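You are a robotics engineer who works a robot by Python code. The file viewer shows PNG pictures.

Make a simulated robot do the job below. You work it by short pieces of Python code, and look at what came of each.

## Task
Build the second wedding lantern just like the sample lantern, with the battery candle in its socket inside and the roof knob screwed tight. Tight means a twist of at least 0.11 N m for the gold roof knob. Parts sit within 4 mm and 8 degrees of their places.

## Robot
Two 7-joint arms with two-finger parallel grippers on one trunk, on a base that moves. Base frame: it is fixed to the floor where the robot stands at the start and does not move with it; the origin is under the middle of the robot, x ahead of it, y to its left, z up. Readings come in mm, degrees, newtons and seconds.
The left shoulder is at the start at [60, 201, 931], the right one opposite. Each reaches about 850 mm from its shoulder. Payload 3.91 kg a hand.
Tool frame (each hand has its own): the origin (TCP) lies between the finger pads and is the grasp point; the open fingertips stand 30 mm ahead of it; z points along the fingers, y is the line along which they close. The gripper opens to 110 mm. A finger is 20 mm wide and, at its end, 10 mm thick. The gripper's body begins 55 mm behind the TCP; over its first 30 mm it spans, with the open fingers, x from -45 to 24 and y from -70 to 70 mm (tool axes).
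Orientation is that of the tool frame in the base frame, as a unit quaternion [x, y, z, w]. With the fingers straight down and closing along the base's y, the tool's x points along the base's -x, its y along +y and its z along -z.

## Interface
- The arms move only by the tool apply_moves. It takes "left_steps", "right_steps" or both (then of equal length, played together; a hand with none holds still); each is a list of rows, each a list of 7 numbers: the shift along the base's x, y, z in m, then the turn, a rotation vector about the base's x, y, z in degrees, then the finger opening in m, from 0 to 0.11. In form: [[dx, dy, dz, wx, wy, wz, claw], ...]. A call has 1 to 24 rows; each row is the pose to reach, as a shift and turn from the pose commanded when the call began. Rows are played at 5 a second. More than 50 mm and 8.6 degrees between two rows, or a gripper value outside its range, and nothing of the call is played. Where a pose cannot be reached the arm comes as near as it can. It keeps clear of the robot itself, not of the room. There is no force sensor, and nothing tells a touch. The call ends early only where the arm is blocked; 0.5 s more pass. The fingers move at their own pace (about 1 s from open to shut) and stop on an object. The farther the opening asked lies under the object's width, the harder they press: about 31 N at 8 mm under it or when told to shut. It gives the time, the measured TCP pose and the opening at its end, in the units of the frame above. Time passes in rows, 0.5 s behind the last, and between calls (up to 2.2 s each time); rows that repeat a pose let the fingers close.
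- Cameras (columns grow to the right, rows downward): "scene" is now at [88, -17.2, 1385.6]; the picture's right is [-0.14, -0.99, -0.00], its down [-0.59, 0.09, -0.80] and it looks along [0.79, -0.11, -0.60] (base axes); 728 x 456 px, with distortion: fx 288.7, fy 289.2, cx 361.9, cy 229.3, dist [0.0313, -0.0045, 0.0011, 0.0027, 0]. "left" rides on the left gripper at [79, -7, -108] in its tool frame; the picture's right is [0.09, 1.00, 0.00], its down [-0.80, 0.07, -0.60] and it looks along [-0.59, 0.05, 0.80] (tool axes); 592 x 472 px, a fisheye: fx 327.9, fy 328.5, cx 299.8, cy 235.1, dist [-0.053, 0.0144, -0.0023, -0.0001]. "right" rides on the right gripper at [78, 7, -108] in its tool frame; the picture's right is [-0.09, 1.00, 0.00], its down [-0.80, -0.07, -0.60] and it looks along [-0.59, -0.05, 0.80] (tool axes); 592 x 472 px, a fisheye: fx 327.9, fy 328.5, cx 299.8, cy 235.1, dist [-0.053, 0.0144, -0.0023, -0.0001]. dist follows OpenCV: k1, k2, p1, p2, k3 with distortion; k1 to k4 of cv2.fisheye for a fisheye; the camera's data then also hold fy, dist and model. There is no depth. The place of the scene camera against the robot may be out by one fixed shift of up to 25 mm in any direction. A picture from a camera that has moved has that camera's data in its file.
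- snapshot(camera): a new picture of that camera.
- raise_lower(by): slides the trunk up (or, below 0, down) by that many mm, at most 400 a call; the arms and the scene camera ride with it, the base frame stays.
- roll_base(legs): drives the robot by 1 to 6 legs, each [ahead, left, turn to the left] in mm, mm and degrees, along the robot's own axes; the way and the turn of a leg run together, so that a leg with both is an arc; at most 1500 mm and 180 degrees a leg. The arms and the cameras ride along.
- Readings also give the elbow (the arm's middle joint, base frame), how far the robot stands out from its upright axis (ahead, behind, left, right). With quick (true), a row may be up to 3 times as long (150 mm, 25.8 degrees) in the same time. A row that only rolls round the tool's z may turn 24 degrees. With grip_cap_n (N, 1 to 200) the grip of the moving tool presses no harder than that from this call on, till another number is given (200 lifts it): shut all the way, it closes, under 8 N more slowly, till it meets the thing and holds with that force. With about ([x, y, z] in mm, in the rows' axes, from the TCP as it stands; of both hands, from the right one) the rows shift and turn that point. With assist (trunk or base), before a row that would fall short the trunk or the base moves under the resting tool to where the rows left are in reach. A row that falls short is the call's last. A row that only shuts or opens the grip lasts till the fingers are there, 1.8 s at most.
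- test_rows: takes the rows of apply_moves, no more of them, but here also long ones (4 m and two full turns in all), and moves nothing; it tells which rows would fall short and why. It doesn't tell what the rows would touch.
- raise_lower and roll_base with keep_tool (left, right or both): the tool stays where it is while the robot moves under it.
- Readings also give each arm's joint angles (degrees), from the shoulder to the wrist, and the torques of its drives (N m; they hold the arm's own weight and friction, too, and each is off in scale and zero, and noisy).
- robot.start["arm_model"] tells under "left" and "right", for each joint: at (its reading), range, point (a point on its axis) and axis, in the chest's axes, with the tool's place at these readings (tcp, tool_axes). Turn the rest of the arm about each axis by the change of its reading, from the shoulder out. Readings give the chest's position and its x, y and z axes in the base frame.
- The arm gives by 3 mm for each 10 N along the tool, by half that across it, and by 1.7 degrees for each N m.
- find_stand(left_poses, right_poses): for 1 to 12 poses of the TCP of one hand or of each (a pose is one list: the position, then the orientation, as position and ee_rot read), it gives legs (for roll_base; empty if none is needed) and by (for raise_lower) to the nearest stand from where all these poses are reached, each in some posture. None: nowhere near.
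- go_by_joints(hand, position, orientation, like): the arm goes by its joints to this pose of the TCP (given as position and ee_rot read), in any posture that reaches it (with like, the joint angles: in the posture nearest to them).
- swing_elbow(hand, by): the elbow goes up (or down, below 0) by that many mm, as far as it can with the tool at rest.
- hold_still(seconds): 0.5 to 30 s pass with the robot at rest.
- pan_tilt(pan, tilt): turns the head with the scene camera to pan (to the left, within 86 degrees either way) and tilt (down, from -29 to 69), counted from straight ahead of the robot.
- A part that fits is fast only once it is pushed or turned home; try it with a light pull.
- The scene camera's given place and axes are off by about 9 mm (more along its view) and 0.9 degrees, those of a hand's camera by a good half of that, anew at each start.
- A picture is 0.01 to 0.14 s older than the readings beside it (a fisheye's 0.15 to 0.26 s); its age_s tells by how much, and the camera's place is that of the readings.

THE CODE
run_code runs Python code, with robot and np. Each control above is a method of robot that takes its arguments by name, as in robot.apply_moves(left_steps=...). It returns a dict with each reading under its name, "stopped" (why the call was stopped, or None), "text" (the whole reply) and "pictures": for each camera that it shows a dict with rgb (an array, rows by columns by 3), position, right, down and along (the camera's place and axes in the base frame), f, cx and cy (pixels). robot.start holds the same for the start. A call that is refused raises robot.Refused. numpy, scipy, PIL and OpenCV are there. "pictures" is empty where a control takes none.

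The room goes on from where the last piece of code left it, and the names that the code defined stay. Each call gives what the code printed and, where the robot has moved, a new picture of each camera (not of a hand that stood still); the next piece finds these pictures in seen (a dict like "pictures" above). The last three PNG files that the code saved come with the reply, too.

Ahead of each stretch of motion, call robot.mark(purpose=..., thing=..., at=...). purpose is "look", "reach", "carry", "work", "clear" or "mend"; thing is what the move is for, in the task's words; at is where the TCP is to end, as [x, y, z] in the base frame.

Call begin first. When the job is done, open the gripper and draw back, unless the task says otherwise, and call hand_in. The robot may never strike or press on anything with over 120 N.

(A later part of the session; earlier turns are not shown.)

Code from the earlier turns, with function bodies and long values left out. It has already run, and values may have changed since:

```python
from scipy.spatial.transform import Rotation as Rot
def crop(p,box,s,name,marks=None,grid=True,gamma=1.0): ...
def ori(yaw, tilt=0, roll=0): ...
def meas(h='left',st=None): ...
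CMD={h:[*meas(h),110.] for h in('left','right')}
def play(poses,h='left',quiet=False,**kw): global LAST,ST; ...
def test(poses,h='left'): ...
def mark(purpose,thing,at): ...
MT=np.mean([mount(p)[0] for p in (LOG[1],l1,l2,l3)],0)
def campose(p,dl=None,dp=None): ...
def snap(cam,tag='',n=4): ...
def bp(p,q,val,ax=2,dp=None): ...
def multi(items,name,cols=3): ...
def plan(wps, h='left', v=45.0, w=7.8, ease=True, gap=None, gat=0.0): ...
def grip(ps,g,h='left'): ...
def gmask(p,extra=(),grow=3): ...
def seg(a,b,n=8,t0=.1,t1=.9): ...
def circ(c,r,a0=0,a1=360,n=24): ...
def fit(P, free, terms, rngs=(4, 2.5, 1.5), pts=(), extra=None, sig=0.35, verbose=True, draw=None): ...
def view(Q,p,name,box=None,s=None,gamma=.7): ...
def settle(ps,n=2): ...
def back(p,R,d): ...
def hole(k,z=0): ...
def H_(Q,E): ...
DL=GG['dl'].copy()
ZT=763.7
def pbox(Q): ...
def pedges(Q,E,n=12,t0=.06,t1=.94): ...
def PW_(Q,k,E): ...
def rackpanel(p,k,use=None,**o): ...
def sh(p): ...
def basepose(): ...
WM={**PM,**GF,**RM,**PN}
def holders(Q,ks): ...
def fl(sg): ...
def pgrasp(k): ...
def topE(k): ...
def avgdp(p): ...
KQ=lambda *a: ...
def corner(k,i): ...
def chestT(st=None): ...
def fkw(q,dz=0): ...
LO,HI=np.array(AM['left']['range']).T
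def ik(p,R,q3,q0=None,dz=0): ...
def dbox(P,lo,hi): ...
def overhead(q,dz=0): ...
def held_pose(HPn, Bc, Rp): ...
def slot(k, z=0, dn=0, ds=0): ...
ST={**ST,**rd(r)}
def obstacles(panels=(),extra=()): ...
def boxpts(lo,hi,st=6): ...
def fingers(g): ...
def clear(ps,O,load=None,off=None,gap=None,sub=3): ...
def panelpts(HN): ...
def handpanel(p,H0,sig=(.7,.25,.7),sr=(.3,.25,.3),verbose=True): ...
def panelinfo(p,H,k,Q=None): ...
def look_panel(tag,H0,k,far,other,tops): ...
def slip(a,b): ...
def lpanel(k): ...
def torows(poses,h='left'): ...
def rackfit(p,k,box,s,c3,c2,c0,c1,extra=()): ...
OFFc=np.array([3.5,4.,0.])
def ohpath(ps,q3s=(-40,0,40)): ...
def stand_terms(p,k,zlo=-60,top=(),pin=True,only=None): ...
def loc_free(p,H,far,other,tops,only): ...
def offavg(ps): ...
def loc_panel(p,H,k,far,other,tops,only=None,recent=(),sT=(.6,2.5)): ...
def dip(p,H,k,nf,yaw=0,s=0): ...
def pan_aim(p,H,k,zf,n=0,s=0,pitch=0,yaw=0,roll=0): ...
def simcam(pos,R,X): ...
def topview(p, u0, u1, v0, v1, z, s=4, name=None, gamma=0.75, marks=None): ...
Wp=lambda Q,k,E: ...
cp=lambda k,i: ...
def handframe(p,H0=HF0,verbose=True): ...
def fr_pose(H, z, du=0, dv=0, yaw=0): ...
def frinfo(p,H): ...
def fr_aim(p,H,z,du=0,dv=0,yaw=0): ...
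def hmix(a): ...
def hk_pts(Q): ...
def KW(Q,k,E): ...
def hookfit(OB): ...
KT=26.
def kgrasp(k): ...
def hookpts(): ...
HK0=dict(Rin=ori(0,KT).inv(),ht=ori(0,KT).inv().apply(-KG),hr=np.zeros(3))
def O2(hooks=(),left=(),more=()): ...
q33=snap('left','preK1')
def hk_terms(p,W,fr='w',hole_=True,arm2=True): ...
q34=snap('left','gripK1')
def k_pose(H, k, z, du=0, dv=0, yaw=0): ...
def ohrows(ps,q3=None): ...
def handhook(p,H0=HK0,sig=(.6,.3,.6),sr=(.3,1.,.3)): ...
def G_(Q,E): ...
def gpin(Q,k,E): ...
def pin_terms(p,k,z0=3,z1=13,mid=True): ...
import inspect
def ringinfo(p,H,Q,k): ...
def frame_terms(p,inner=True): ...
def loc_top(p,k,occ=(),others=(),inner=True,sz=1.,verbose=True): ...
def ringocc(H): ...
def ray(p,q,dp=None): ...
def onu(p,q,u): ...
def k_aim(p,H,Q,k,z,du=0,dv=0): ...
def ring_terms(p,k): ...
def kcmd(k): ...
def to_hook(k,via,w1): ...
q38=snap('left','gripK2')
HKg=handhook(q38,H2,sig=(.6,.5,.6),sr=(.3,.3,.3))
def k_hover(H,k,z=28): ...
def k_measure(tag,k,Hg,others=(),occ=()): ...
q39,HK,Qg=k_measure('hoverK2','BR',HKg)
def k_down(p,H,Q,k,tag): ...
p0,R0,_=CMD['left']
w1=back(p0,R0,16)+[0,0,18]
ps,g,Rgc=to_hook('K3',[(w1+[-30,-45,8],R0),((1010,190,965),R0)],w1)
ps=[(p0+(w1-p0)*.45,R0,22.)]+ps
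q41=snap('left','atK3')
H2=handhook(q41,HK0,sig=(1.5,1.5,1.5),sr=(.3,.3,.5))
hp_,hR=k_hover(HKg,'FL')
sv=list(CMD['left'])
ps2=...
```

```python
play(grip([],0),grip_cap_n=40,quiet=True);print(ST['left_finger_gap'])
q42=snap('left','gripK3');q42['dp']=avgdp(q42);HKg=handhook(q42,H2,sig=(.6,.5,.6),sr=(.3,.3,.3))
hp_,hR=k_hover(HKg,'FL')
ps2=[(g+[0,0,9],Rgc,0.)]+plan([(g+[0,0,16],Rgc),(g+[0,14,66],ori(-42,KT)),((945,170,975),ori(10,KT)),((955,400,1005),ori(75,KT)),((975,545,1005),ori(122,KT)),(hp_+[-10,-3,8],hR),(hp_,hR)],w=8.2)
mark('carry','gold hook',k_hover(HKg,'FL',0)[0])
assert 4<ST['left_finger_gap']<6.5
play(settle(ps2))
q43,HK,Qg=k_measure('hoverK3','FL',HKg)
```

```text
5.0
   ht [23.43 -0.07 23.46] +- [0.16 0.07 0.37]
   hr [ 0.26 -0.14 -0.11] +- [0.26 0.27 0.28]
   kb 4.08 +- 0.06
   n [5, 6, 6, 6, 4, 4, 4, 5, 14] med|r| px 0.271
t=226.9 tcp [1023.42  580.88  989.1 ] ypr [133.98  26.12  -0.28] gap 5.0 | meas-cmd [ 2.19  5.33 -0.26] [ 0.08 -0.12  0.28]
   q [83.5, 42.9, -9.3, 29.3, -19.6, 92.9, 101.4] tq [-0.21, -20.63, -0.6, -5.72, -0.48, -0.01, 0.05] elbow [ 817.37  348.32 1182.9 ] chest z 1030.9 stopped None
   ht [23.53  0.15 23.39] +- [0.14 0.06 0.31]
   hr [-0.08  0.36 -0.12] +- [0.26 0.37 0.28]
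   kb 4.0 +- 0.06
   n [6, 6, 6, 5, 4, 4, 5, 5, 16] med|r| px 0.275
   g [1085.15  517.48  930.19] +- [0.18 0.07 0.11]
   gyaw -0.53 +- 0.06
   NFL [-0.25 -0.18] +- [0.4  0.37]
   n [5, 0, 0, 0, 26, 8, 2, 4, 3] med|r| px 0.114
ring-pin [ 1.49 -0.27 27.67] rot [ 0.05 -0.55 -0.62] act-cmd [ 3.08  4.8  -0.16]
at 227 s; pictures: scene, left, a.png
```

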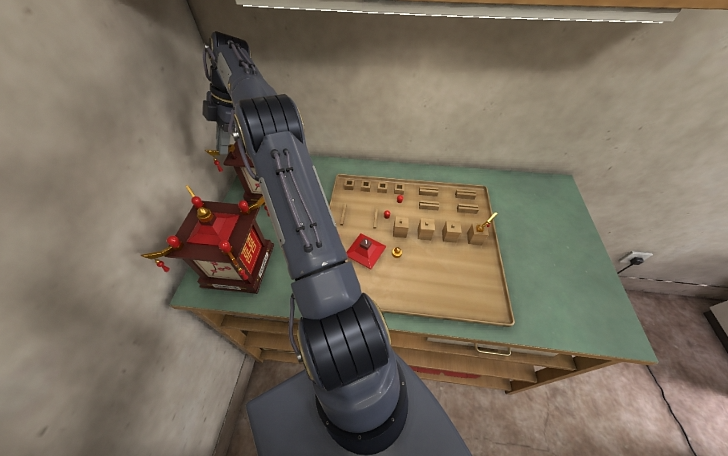

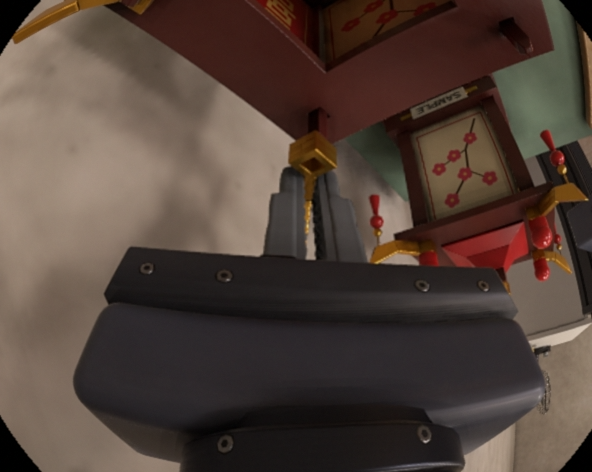

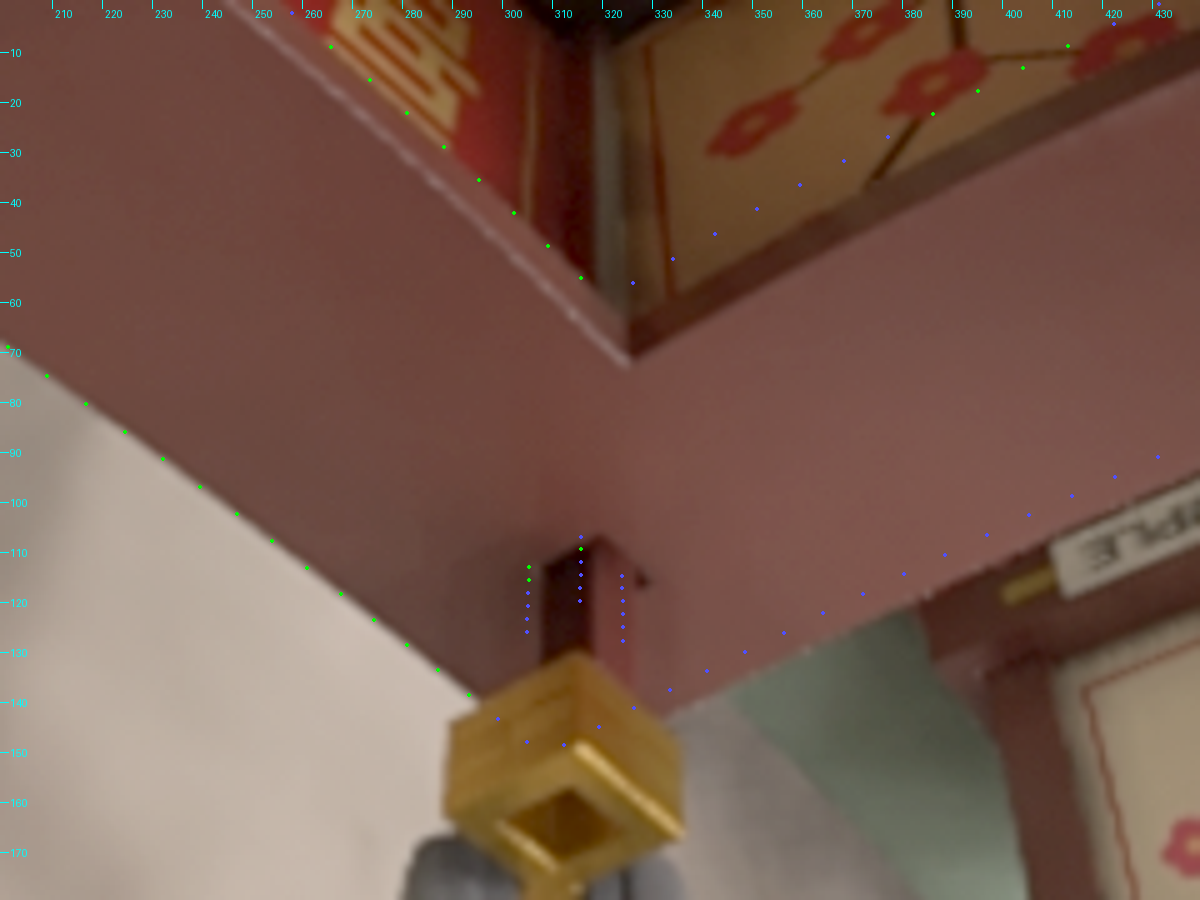

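```python
g0=WM['g'].copy();WM['g']=g0+[-4,1,0]
Qg=loc_top(q43,'FL',ringocc(HK),('FR',));ringinfo(q43,HK,Qg,'FL');view(Qg,q43,'a.png',gamma=.6,box=(100,0,570,180),s=4)
WM['g']=g0
```

```text
g [1081.46  517.38  930.45] +- [0.09 0.07 0.1 ]
   gyaw -0.69 +- 0.05
   NFL [0.23 0.72] +- [0.38 0.31]
   NFR [-0.21  0.4 ] +- [0.43 0.2 ]
   n [5, 0, 0, 0, 25, 9, 26, 13, 18, 17] med|r| px 0.167
ring-pin [ 4.55 -1.21 27.41] rot [ 0.05 -0.55 -0.47] act-cmd [ 3.08  4.8  -0.16]
at 227 s; pictures: a.png
```

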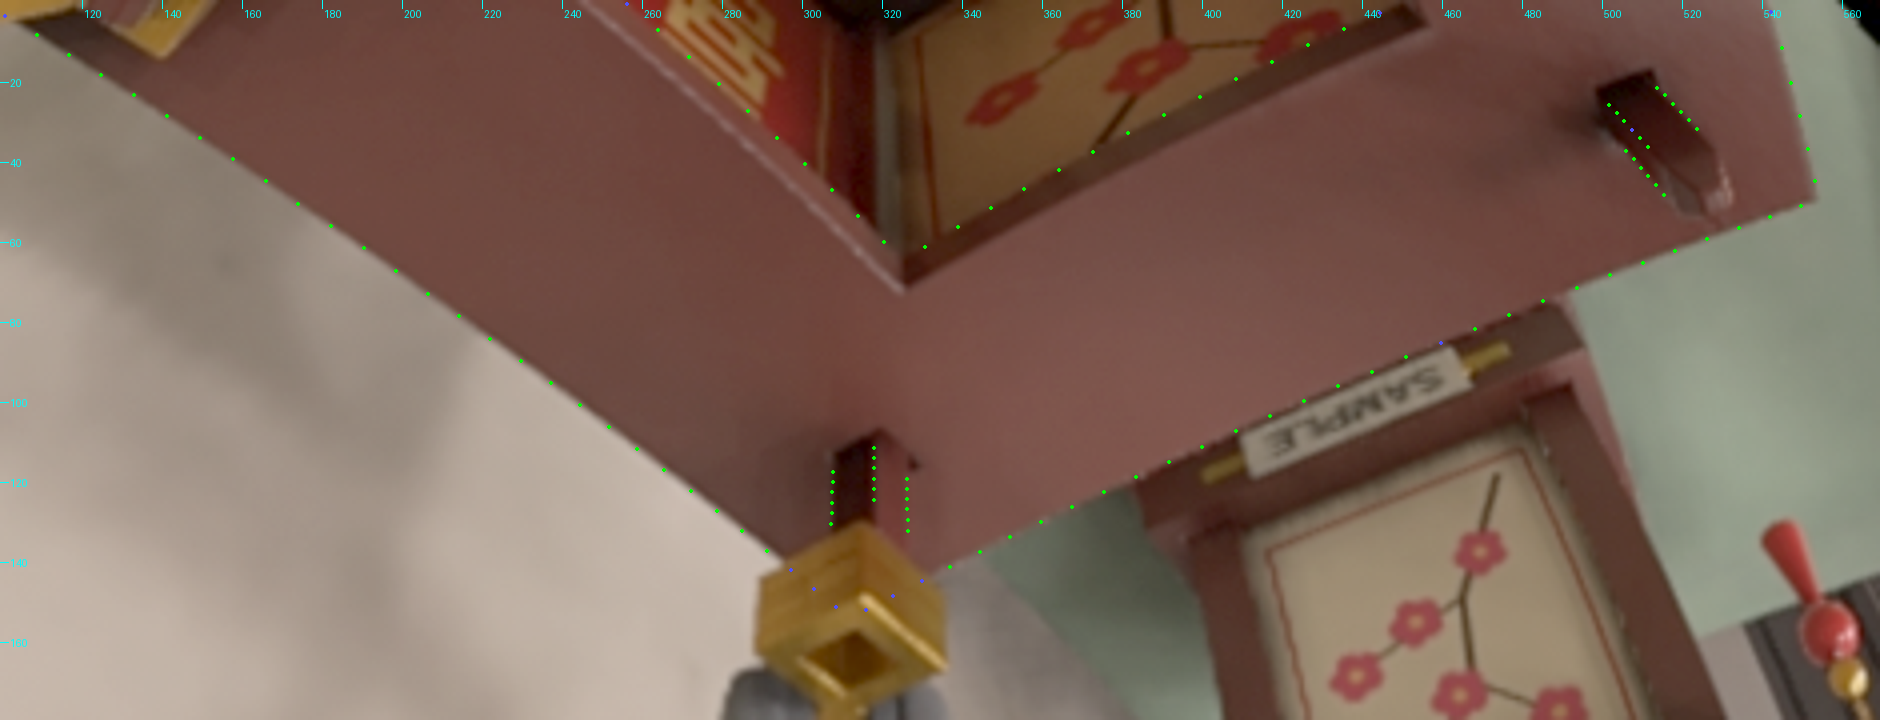

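```python
def k_down(p,H,Q,k,tag):
    ps=[(*k_aim(p,H,Q,k,z),0.) for z in(27,25,22.5,19.5,16,12)]
    play(ps,quiet=True);d=meas()[0]-CMD['left'][0];print('give',d)
    if d[2]<2.8: play([(*k_aim(p,H,Q,k,z),0.) for z in(6,1.5,.3)])
    q=snap('left',tag);q['dp']=avgdp(q);H2=handhook(q,H);g0=WM['g'];WM['g']=Q['g'];Q2=loc_top(q,None,ringocc(H2));WM['g']=g0;ringinfo(q,H2,Q2,k)
    crop(q,(270,100,360,200),8,'a.png',gamma=.7);return q
q44=k_down(q43,HK,Qg,'FL','downK3')
```

```text
give [3.52 4.84 0.79]
t=229.5 tcp [1020.12  581.52  963.  ] ypr [134.38  26.35  -0.07] gap 5.0 | meas-cmd [3.2  4.8  0.69] [ 0.15 -0.36  0.22]
   q [83.4, 43.3, -9.7, 33.4, -19.3, 89.2, 103.1] tq [0.34, -18.77, -0.31, -5.42, -0.33, 0.13, -0.01] elbow [ 821.79  347.88 1182.9 ] chest z 1030.9 stopped None
   ht [23.53 -0.04 22.83] +- [0.18 0.07 0.41]
   hr [-0.22 -0.92 -0.2 ] +- [0.26 0.52 0.28]
   kb 4.08 +- 0.07
   n [6, 6, 6, 3, 3, 4, 3, 5, 9] med|r| px 0.224
   g [1082.25  517.71  929.95] +- [0.09 0.07 0.09]
   gyaw -0.74 +- 0.05
   n [5, 1, 0, 0, 24, 11, 25, 13] med|r| px 0.187
ring-pin [ 0.27 -0.14  2.43] rot [ 1.08  0.71 -0.14] act-cmd [3.62 4.35 0.96]
at 229 s; pictures: scene, left, a.png
```

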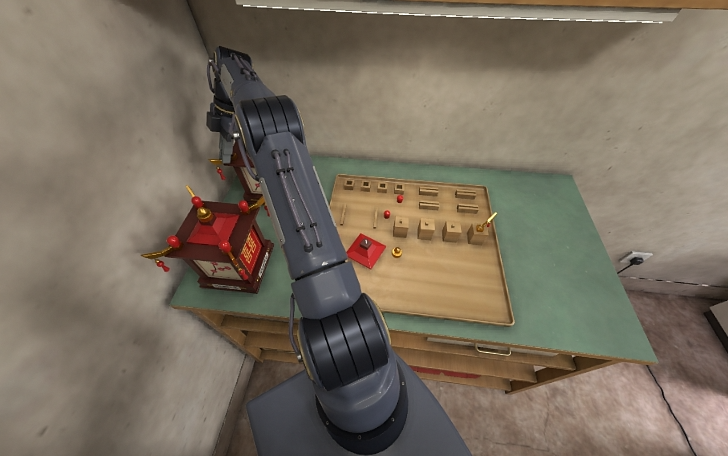

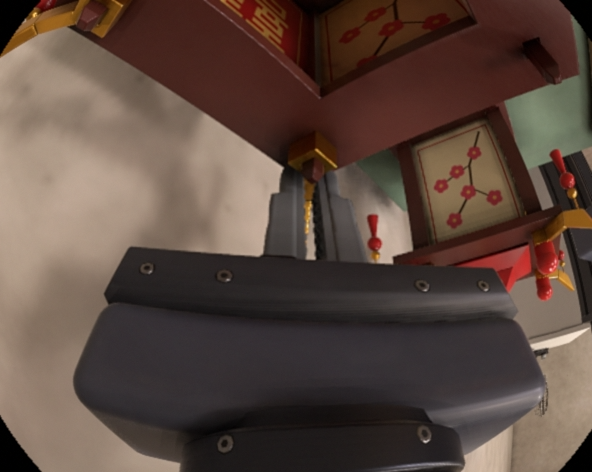

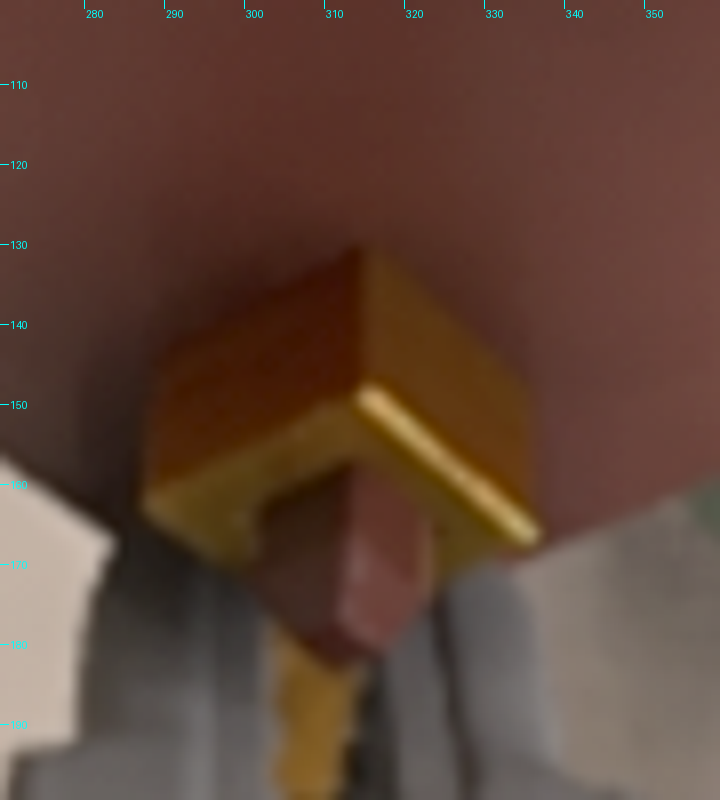

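```python
WM['g']=np.array([1083.3,516.2,930.2]);WM['gyaw']=-.8
p0,R0,_=CMD['left'];w1=back(p0,R0,16)+[0,0,18]
WM['K4']=np.array([941.2,-112.3,-45.7])
ps,g,Rgc=to_hook('K4',[(w1+[-8,-45,10],ori(120,KT)),((985,340,990),ori(70,KT)),((945,60,945),ori(-15,KT))],w1)
ps=[(p0+(w1-p0)*.45,R0,22.)]+ps
sv=list(CMD['left']);CMD['left']=list(ps[1]);clear(ps[2:-4],O2(('BL','BR','FL'),('K4',)));CMD['left']=sv
ohrows(ps,10);print([np.round(x[0]-g).tolist() for x in ps[-6:]]);r=test(ps)
hp_,hR=k_hover(HKg,'FR');hp_=hp_+[-1.3,-1.3,0]
CMD['left']=[g,Rgc,0.]
ps2=[(g+[0,0,9],Rgc,0.)]+plan([(g+[0,0,16],Rgc),(g+[0,14,66],ori(-49,KT)),((970,150,965),ori(-85,KT)),(hp_+[-8,-70,12],ori(-128,KT)),(hp_+[-1,-10,6],hR),(hp_,hR)])
clear(ps2[3:],O2(('BL','BR','FL'),()),H_(HKg,hookpts()),gap=5);CMD['left']=sv
r=test(ps+ps2);print(LO,HI)
q=np.array([35,35,20,100,-80,25,55.]);o=[]
for p_,R_,_ in ps2:
    q,e=ik(p_+OFFc,R_,20,q);o.append(int(overhead(q)[0]))
print(o,q,e)
```

```text
clearance {'hand': (69.0, 'row', 0, 'obst', 21), 'fingers': (14.0, 'row', 0, 'obst', 7)}
[112, 95, 78, 75, 76, 82, 89, 98, 108, 119, 130, 141, 152, 163, 174, 183, 192, 199, 206, 212, 216, 220, 222, 223, 221, 217, 214, 212, 212] ik err 0.0
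[[-17.0, 71.0, 74.0], [-19.0, 35.0, 60.0], [-9.0, 10.0, 27.0], [-4.0, 4.0, 11.0], [-1.0, 1.0, 3.0], [0.0, 0.0, 0.0]]
29 rows: every row is in reach
clearance {'hand': (79.1, 'row', 15, 'obst', 1), 'fingers': (13.3, 'row', 15, 'obst', 1), 'load': (3.9, 'row', 15, 'obst', 1)}
48 rows: every row is in reach
[-129.  -84. -147.    2. -164. -115. -172.] [129. 118. 147. 152. 164. 115. 172.]
[204, 206, 202, 195, 187, 177, 167, 156, 145, 134, 121, 107, 95, 85, 79, 78, 85, 97, 105] [  91.95   42.96   20.     30.28   -8.89  112.67 -160.46] 5.396542035656126e-12
at 229 s; pictures: scene
```

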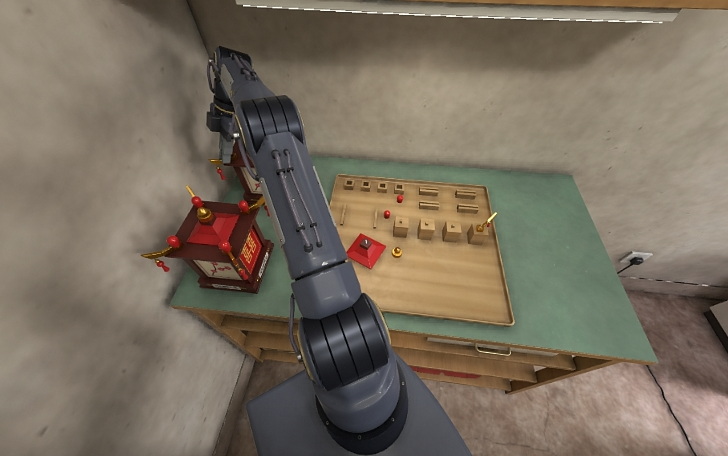

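```python
KT=20.
c,s_=np.cos(np.radians(KT)),np.sin(np.radians(KT))
KG=np.array([16.3+10*c-30*s_,0,1.5+10*s_+30*c]);KG2=KG+[1.2,0,1.2];print(KG)
HK0=dict(Rin=ori(0,KT).inv(),ht=ori(0,KT).inv().apply(-KG),hr=np.zeros(3))
ps,g,Rgc=to_hook('K4',[(w1+[-8,-45,10],ori(120,26)),((985,340,990),ori(70,24)),((945,60,945),ori(-15,KT))],w1)
ps=[(p0+(w1-p0)*.45,R0,22.)]+ps
mark('clear','gold hook',w1);play(grip([],22),quiet=True)
mark('reach','gold hook',g);play(ps)
q45=snap('left','atK4');q45['dp']=avgdp(q45);H2=handhook(q45,HK0,sig=(1.5,1.5,1.5),sr=(.3,.3,.5));print(HK0['ht']);view(H2,q45,'a.png')
```

```text
[15.44  0.   33.11]
t=238.1 tcp [ 952.27 -125.68  849.9 ] ypr [-45.84  20.2   -0.1 ] gap 22.1 | meas-cmd [2.4  3.99 0.54] [-0.14  0.36  0.29]
   q [31.6, 39.8, 22.4, 94.6, -59.8, 34.1, 36.6] tq [-5.04, -14.41, 3.86, -3.54, -0.22, -0.24, 0.09] elbow [ 823.17  157.31 1237.3 ] chest z 1031.3 stopped None
   ht [25.41 -1.21 25.48] +- [0.18 0.07 0.47]
   hr [ 0.33 -0.15  0.12] +- [0.26 0.26 0.38]
   kb 4.03 +- 0.05
   n [4, 6, 6, 6, 4, 4, 5, 5, 16] med|r| px 0.17
[25.83  0.   25.83]
at 238 s; pictures: scene, left, a.png
```

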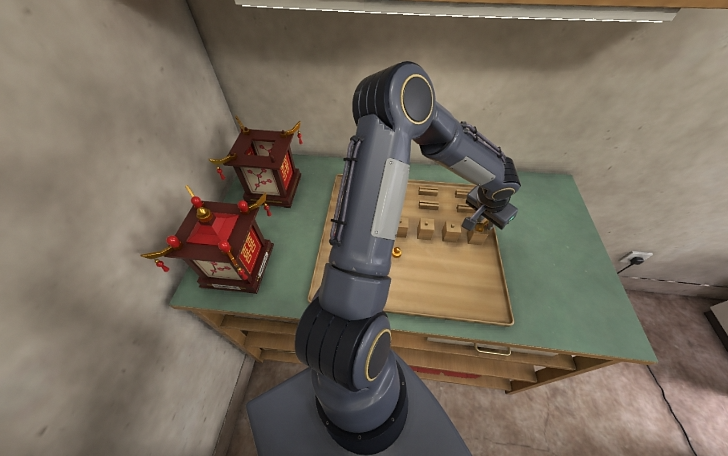

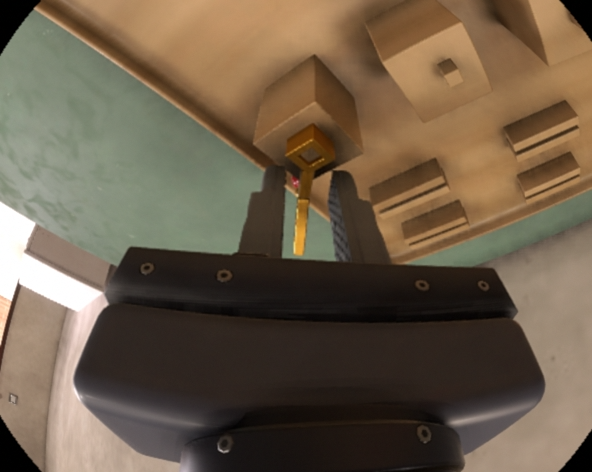

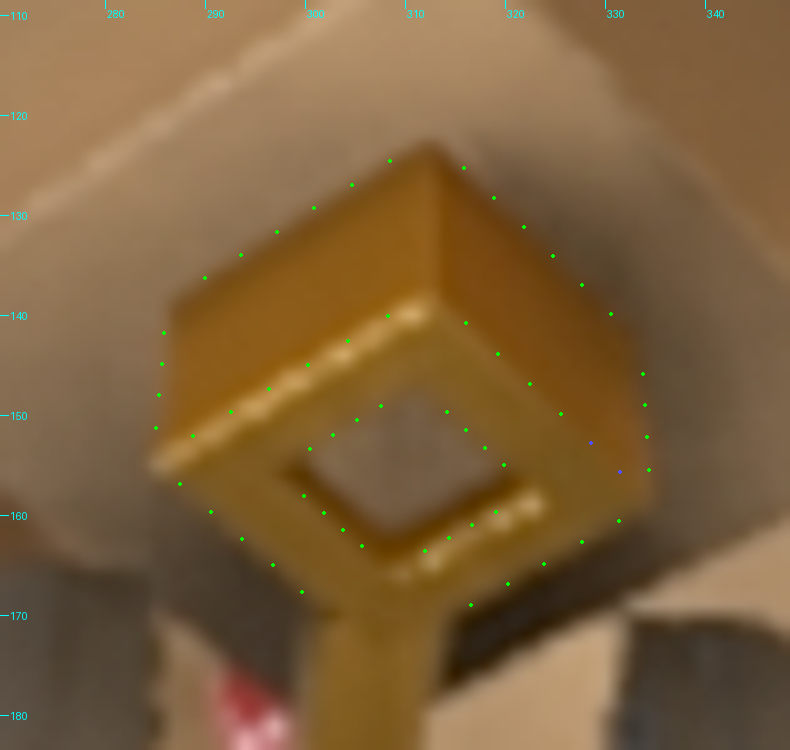

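```python
g=g+Rgc.apply([0,-.9,0])
play([(g,Rgc,22.),(g,Rgc,0.)],grip_cap_n=40,quiet=True);print(ST['left_finger_gap'])
q46=snap('left','gripK4');q46['dp']=avgdp(q46);H2['ht'][1]=0;HKg=handhook(q46,H2,sig=(.6,.5,.6),sr=(.3,.3,.3))
hp_,hR=k_hover(HKg,'FR');hp_=hp_+[-1.3,-1.3,0]
ps2=[(g+[0,0,9],Rgc,0.)]+plan([(g+[0,0,16],Rgc),(g+[0,14,66],ori(-49,KT)),((970,150,965),ori(-85,KT)),(hp_+[-8,-70,12],ori(-128,KT)),(hp_+[-1,-10,6],hR),(hp_,hR)])
sv=list(CMD['left']);CMD['left']=list(ps2[2]);clear(ps2[3:],O2(('BL','BR','FL'),()),H_(HKg,hookpts()),gap=5);CMD['left']=sv;ohrows(ps2,22)
r=test(ps2)
assert 4<ST['left_finger_gap']<6.5 and 'every row' in r['text']
mark('carry','gold hook',k_hover(HKg,'FR',0)[0])
play(settle(ps2))
g0=WM['g'].copy();WM['g']=g0+[-1.3,-1.3,0]
q47,HK,Qg=k_measure('hoverK4','FR',HKg);WM['g']=g0
```

```text
5.5
   ht [24.61  0.13 25.6 ] +- [0.15 0.06 0.37]
   hr [ 0.5  -0.28 -0.01] +- [0.26 0.26 0.26]
   kb 4.0 +- 0.05
   n [6, 6, 6, 6, 4, 4, 5, 4, 16] med|r| px 0.163
clearance {'hand': (82.2, 'row', 15, 'obst', 1), 'fingers': (13.9, 'row', 15, 'obst', 1), 'load': (3.9, 'row', 15, 'obst', 1)}
[200, 200, 191, 183, 174, 165, 156, 147, 137, 127, 115, 102, 90, 80, 73, 70, 74, 83, 90] ik err 0.0
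19 rows: every row is in reach
t=244.3 tcp [1015.12  449.62  990.2 ] ypr [-135.62   19.8    -0.26] gap 5.5 | meas-cmd [ 1.88  3.47 -0.17] [0.13 0.04 0.48]
   q [106.1, 42.5, 57.4, 41.8, -33.7, 106.2, -149.4] tq [0.57, -19.17, 3.65, -3.52, 0.18, 0.2, 0.01] elbow [ 762.69  419.29 1189.1 ] chest z 1031.8 stopped None
   ht [24.55  0.21 25.88] +- [0.14 0.06 0.31]
   hr [ 0.45  1.01 -0.02] +- [0.26 0.37 0.28]
   kb 4.19 +- 0.05
   n [6, 5, 5, 6, 4, 4, 5, 5, 16] med|r| px 0.206
   g [1082.34  513.91  930.63] +- [0.07 0.08 0.13]
   gyaw -0.69 +- 0.05
   NFR [-0.35  0.09] +- [0.3  0.37]
   n [25, 11, 4, 0, 0, 0, 24, 7, 11] med|r| px 0.1
ring-pin [ 0.43  0.57 27.62] rot [ 0.72 -1.   -0.03] act-cmd [3.23 4.12 0.54]
at 244 s; pictures: scene, left, a.png
```

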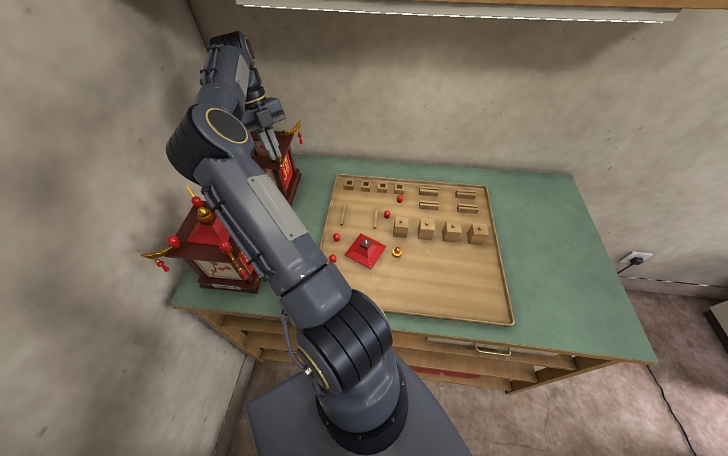

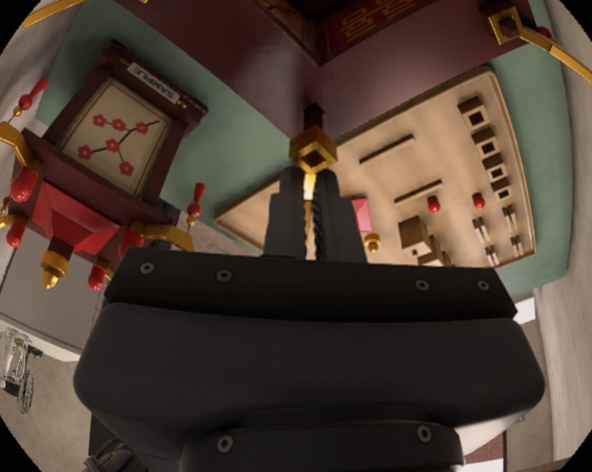

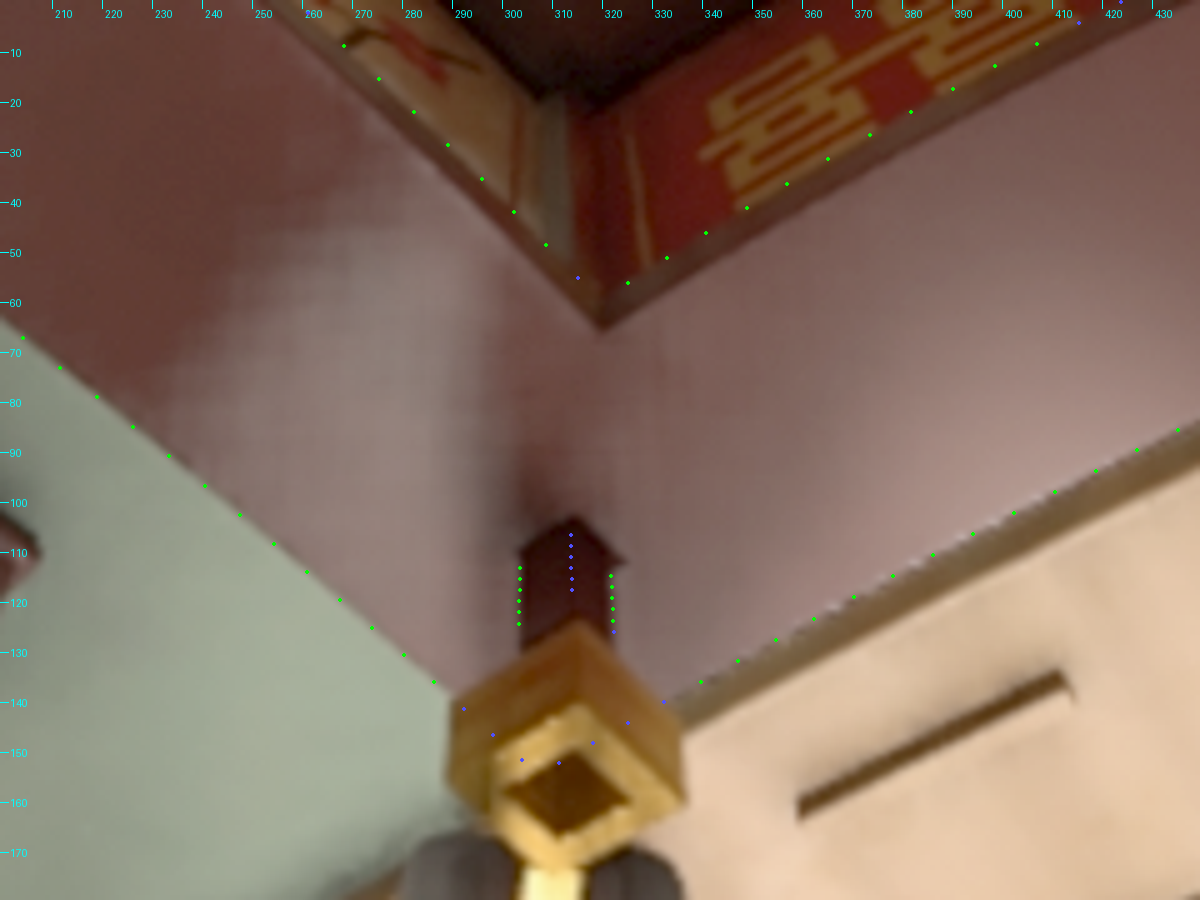

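```python
HK['hr']*=.5
def k_down(p,H,Q,k,tag,zs=(25,22.5,19.5,16,12)):
    ps=[(*k_aim(p,H,Q,k,z),0.) for z in zs]
    play(ps,quiet=True);d=meas()[0]-CMD['left'][0];print('give',d)
    if d[2]<2.8: play([(*k_aim(p,H,Q,k,z),0.) for z in(6,1.5,.3)])
    q=snap('left',tag);q['dp']=avgdp(q);H2=handhook(q,H);g0=WM['g'];WM['g']=Q['g'];Q2=loc_top(q,None,ringocc(H2));WM['g']=g0;ringinfo(q,H2,Q2,k)
    crop(q,(270,100,360,200),8,'a.png',gamma=.7);return q
q48=k_down(q47,HK,Qg,'FR','downK4')
multi([(q34,(390,90,450,220),6),(q38,(465,50,550,190),6)],'b.png',2)
```

```text
give [2.33 4.77 1.17]
t=246.4 tcp [1016.44  451.03  964.6 ] ypr [-135.72   20.62   -0.26] gap 5.5 | meas-cmd [3.36 5.15 1.37] [0.09 0.15 0.37]
   q [106.3, 44.4, 56.6, 43.6, -33.7, 103.6, -149.3] tq [0.89, -18.13, 3.27, -3.02, 0.11, 0.14, 0.02] elbow [ 765.34  422.33 1179.3 ] chest z 1031.8 stopped None
   ht [24.77  0.16 25.61] +- [0.17 0.07 0.4 ]
   hr [ 0.42  1.01 -0.07] +- [0.26 0.5  0.27]
   kb 4.17 +- 0.07
   n [6, 6, 5, 5, 4, 4, 5, 5, 10] med|r| px 0.239
   g [1081.36  513.56  930.9 ] +- [0.08 0.1  0.18]
   gyaw -0.64 +- 0.11
   n [12, 14, 5, 1, 0, 0, 10, 11] med|r| px 0.271
ring-pin [1.83 1.69 0.29] rot [ 0.19 -0.43 -0.12] act-cmd [4.34 5.08 0.64]
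at 246 s; pictures: scene, left, a.png, b.png
```

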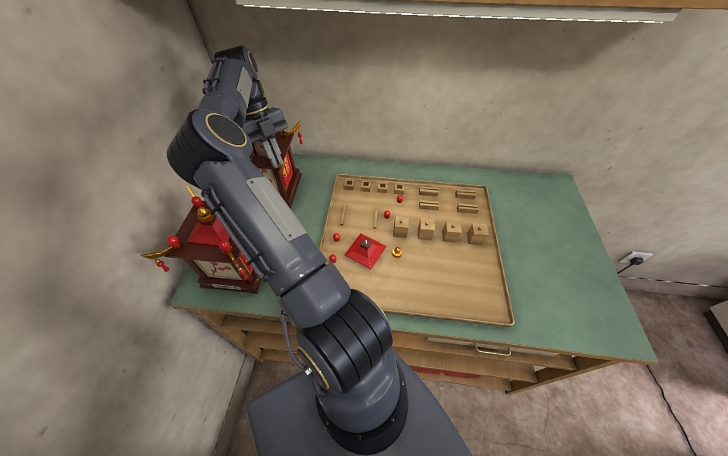

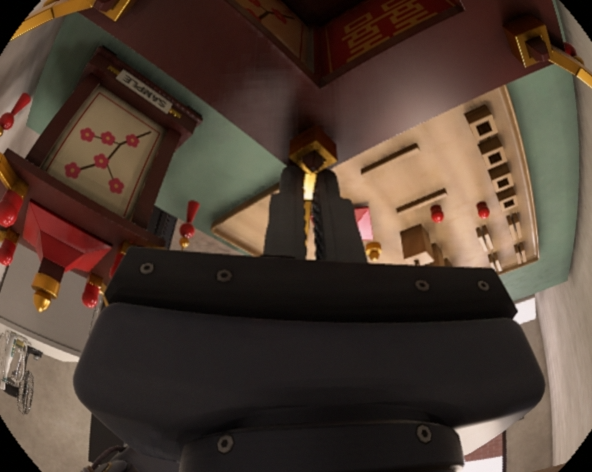

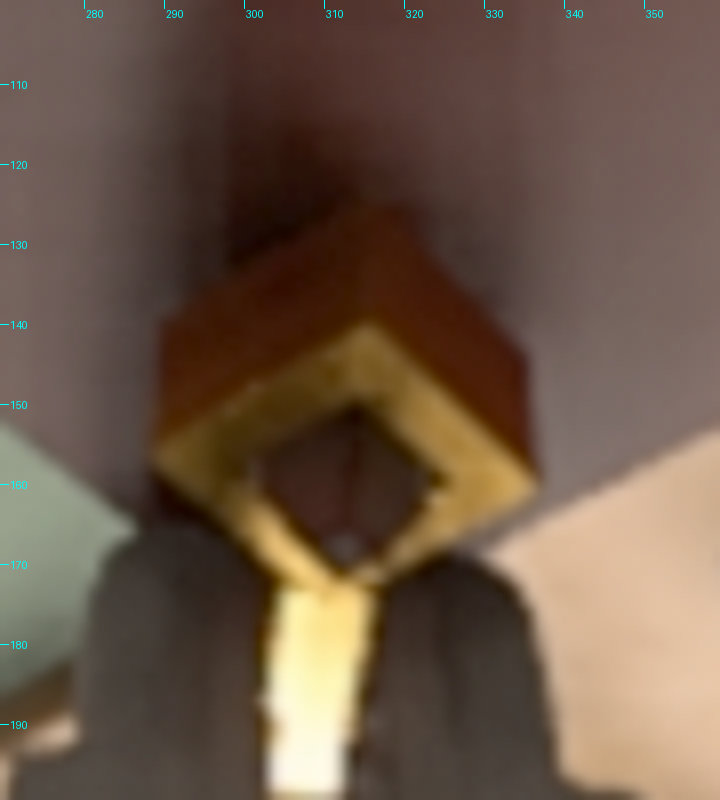

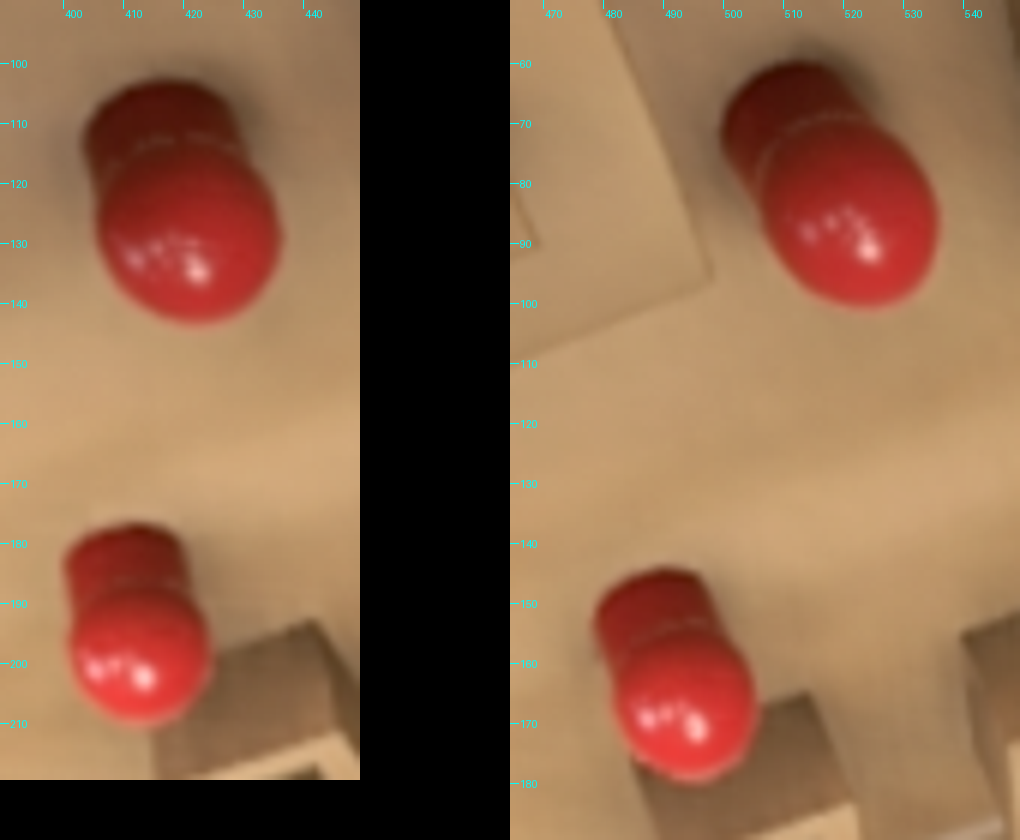

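```python
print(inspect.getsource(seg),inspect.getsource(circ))
def ball_sil(o,c,r,a0,a1,n,up):
    d=c-o;D=np.linalg.norm(d);d=d/D;e1=up-d*(up@d);e1/=np.linalg.norm(e1);e2=np.cross(d,e1)
    a=np.radians(np.linspace(a0,a1,n));f=lambda a:c-d*r*r/D+r*np.sqrt(1-r*r/D/D)*(np.cos(a)[:,None]*e1+np.sin(a)[:,None]*e2)
    return np.stack([f(a),f(a+.02)])
def cyl_sil(o,b,up,r,z0,z1,n):
    d=(o-b)-up*((o-b)@up);D=np.linalg.norm(d);d/=D;e=np.cross(up,d);al=np.arccos(min(1,r/D))
    return np.concatenate([seg(b+r*(np.cos(al)*d+s*np.sin(al)*e)+up*z0,b+r*(np.cos(al)*d+s*np.sin(al)*e)+up*z1,n,0,1) for s in(-1,1)],1)
def near_arc(o,b,up,r,z,a0,a1,n):
    d=(o-b)-up*((o-b)@up);d/=np.linalg.norm(d);e=np.cross(up,d);a=np.radians(np.linspace(a0,a1,n));f=lambda a:b+up*z+r*(np.cos(a)[:,None]*d+np.sin(a)[:,None]*e)
    return np.stack([f(a),f(a+.02)])
UP=np.array([0,0,1.])
def cap_terms(p,base,up=lambda Q:UP,fr='w',o=None,opt={},sides=True):
    o=campose(p,None,p['dp'])[0] if o is None else o
    T=[(p,lambda Q:ball_sil(o,base(Q)+up(Q)*Q['chb'],Q['crb'],-115,115,22,up(Q)),fr,opt),(p,lambda Q:near_arc(o,base(Q),up(Q),Q['crc'],0,-75,75,11),fr,opt)]
    if sides: T.append((p,lambda Q:cyl_sil(o,base(Q),up(Q),Q['crc'],1,6,3),fr,opt))
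    return T
WM.update(crc=7.3,crb=8.3,chb=16.,cz=ZT)
WM['C1']=np.mean([bp(q34,(421,128.5),ZT+16,dp=q34['dp']),bp(q38,(521.5,85),ZT+16,dp=q38['dp'])],0)[:2]
WM['C2']=np.mean([bp(q34,(412.6,198),ZT+16,dp=q34['dp']),bp(q38,(493.6,167),ZT+16,dp=q38['dp'])],0)[:2]
print(bp(q34,(421,128.5),ZT+16,dp=q34['dp']),bp(q38,(521.5,85),ZT+16,dp=q38['dp']),WM['C2'])
CB=lambda k:(lambda Q:np.r_[Q[k],Q['cz']])
for p in(q33,q34,q38): p['occ']=[];p['msk']=gmask(p,grow=1)
T=sum([cap_terms(p,CB(k)) for p in(q33,q34,q38) for k in('C1','C2')],[])
dps={'dp:'+p['tag']:p['dp'] for p in(q33,q34,q38)}
Q=fit({**WM,**dps},{'C1':3.,'C2':3.,'cz':2,'crc':1,'crb':1,'chb':3,**{k:[.6,.6,.6,.12,.12,.12] for k in dps}},T,rngs=(5,3,2,1.5))
view(Q,q34,'a.png')
```

```text
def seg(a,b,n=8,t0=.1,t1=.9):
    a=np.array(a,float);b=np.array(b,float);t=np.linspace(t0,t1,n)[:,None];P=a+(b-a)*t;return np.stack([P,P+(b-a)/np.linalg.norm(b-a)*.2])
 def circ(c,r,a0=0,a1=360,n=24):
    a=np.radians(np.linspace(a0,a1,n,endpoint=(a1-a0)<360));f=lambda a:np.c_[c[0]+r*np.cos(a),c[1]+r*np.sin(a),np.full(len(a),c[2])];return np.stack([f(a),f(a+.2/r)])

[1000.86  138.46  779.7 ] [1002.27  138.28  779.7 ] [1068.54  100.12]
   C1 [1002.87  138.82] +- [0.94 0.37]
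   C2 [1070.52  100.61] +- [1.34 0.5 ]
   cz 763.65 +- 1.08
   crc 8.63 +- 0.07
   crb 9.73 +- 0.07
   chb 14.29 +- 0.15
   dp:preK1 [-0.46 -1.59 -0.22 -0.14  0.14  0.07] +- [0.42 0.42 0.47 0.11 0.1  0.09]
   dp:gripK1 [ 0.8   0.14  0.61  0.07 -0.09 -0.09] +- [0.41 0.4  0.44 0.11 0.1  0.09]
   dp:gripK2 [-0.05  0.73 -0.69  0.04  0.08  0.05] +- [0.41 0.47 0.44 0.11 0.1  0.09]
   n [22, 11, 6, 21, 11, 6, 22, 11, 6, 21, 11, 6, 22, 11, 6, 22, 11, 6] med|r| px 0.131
at 246 s; pictures: a.png
```

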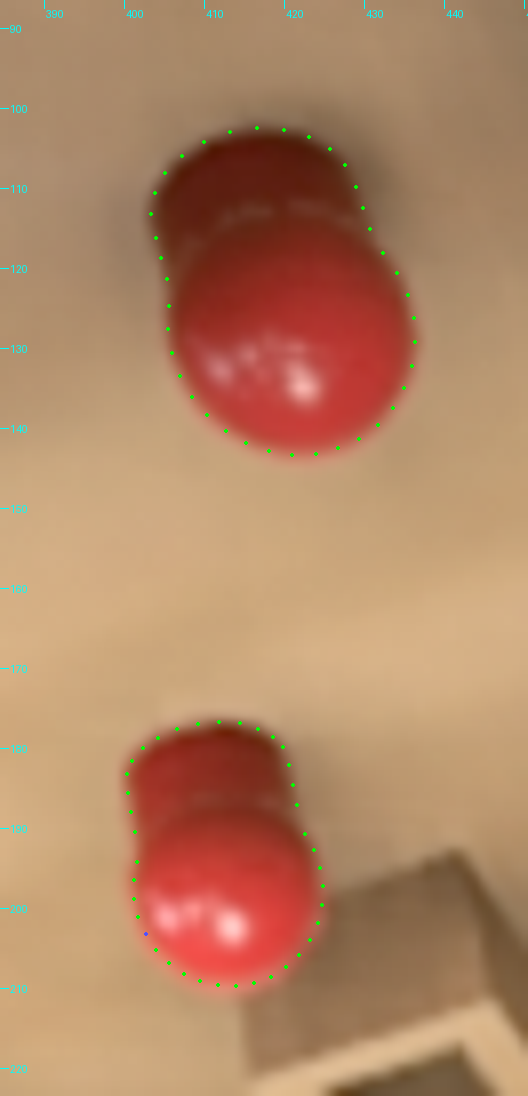

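```python
for k in('C1','C2','crc','crb','chb'): WM[k]=Q[k]
CT=24.;CZ=22.5
eR0=Rot.from_rotvec(np.radians([0,-.2,-.3]))
def cgrasp(k,yaw,off=(2.,4.7,-.5)):
    R=ori(yaw,CT);return back(np.r_[WM[k],ZT+WM['chb']],R,CZ)-np.array(off),eR0*R
def O3(caps=(),more=()):
    O=O2(('BL','BR','FL','FR'),(),more)
    for i in range(4):
        c=WM['K%d'%(i+1)];O.append(((c[0]-5,c[1]-5,815),(c[0]+5,c[1]+5,828)))
        c=WM['H0']+WM['Hd']*i;O.append(((c[0]-14,c[1]-14,760),(c[0]+14,c[1]+14,784)))
    for k in caps: h=hole(k,137);O.append((h+[-10,-10,11],h+[10,10,36]))
    return O
def clear2(ps,i0,i1,O,load=None,gap=None):
    sv=list(CMD['left'])
    if i0>0: CMD['left']=list(ps[i0-1])
    clear(ps[i0:i1],O,load,gap=gap);CMD['left']=sv
def go_in(g,R,via,w1,g0,g1,gat=.4,w=8.2):
    sv=list(CMD['left']);CMD['left'][2]=float(g0)
    ps=[(sv[0]+(w1-sv[0])*.45,sv[1],float(g0))];CMD['left'][0]=ps[0][0]
    ps+=plan([(w1,sv[1])]+via+[(back(g,R,70),R),(back(g,R,34),R)],ease=False,gap=g1,gat=gat,w=w)+[(back(g,R,d),R,float(g1)) for d in(14,4,0)]
    CMD['left']=sv;return ps
p0,R0,_=CMD['left'];w1=back(p0,R0,16)+[0,0,22]
g,Rgc=cgrasp('C1',-50);print(g)
ps=go_in(g,Rgc,[(w1+[0,-60,8],ori(-122,20)),((990,250,935),ori(-72,CT))],w1,22,34)
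clear2(ps,2,None,O3());ohrows(ps,40);r=test(ps);print([np.round(x[0]-g).tolist() for x in ps[-6:]])
```

```text
[994.99 141.14 799.05]
clearance {'hand': (4.6, 'row', 13, 'obst', 30), 'fingers': (3.8, 'row', 11, 'obst', 43)}
[105, 84, 69, 69, 76, 89, 106, 125, 146, 167, 191, 212, 219, 220, 220, 221] ik err 0.0
16 rows: every row is in reach
[[-14.0, 56.0, 101.0], [-18.0, 26.0, 70.0], [-9.0, 11.0, 31.0], [-4.0, 4.0, 13.0], [-1.0, 1.0, 4.0], [0.0, 0.0, 0.0]]
at 246 s; pictures: scene
```

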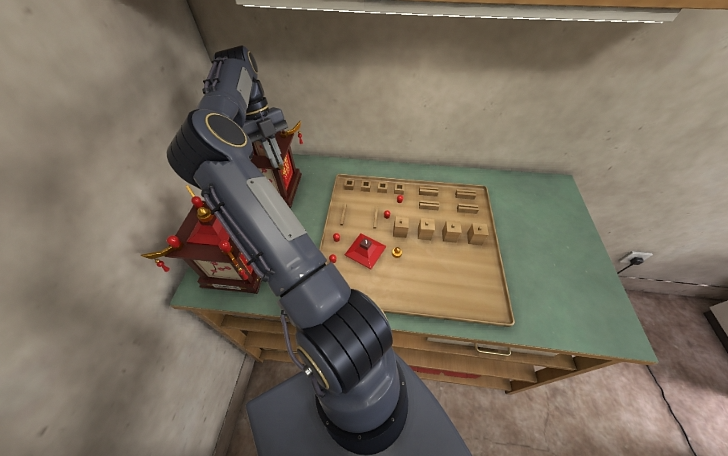

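```python
def O3(caps=(),more=(),roof=True):
    O=O2(('BL','BR','FL','FR'),(),more);O=[o for o in O if tuple(o[0])!=(820,140,760)]
    if roof: O+=[((810,134,760),(928,252,776)),((835,159,760),(903,227,795)),((852,176,760),(886,210,832))]
    for i in range(4):
        c=WM['K%d'%(i+1)];O.append(((c[0]-5,c[1]-5,815),(c[0]+5,c[1]+5,828)))
        c=WM['H0']+WM['Hd']*i;O.append(((c[0]-14,c[1]-14,760),(c[0]+14,c[1]+14,784)))
    for k in caps: h=hole(k,137);O.append((h+[-10,-10,11],h+[10,10,36]))
    return O
g,Rgc=cgrasp('C1',-70);print(g)
ps=go_in(g,Rgc,[(w1+[0,-60,8],ori(-124,20)),((992,260,935),ori(-85,CT))],w1,22,34)
clear2(ps,2,None,O3());ohrows(ps,40);r=test(ps)
mark('clear','gold hook',w1);play(grip([],22),quiet=True)
mark('reach','red cap',g);play(ps+ps[-1:])
HC0=dict(Rin=ori(0,CT).inv(),ht=np.array([0,0,CZ])+ori(0,CT).inv().apply([0,0,-WM['chb']]),hr=np.zeros(3))
def handcap(p,H0=HC0,sig=(1.5,1.5,1.5),sr=(.2,.2,.01),ball=(-115,115),nomask=False):
    H={**{k:WM[k] for k in('crc','crb','chb')},'Rin':H0['Rin'],'ht':np.array(H0['ht']),'hr':np.array(H0['hr'])}
    o=MT+DL[:3];up=lambda Q:H_(Q,UP)-Q['ht'];p['occ']=[];p['msk']=gmask(p,grow=0)
    T=cap_terms(p,lambda Q:Q['ht'],up,'t',o,dict(nomask=nomask))
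    return fit(H,dict(ht=sig,hr=sr),T,rngs=(5,3,1.5))
q49=snap('left','atC1');q49['dp']=avgdp(q49);H2=handcap(q49);print(HC0['ht']);view(H2,q49,'a.png')
```

```text
[997.74 142.72 799.05]
clearance {'hand': (34.9, 'row', 12, 'obst', 49), 'fingers': (5.4, 'row', 12, 'obst', 42)}
[105, 84, 68, 71, 82, 99, 119, 141, 159, 178, 196, 208, 213, 215, 215] ik err 0.0
15 rows: every row is in reach
t=251.2 tcp [999.27 148.13 799.7 ] ypr [-70.08  23.53  -0.16] gap 34.1 | meas-cmd [1.53 5.4  0.65] [0.38 0.51 0.22]
   q [86.7, 37.0, 38.7, 100.4, -21.5, 26.5, -59.5] tq [-1.0, -15.32, 4.7, -2.28, 0.24, -0.25, -0.03] elbow [ 801.82  349.32 1217.6 ] chest z 1032.3 stopped None
   ht [ 6.02 -0.41 35.94] +- [0.21 0.06 0.41]
   hr [-0.03 -0.   -0.  ] +- [0.18 0.2  0.01]
   n [22, 11, 6] med|r| px 0.133
[ 5.81  0.   35.56]
at 251 s; pictures: scene, left, a.png
```

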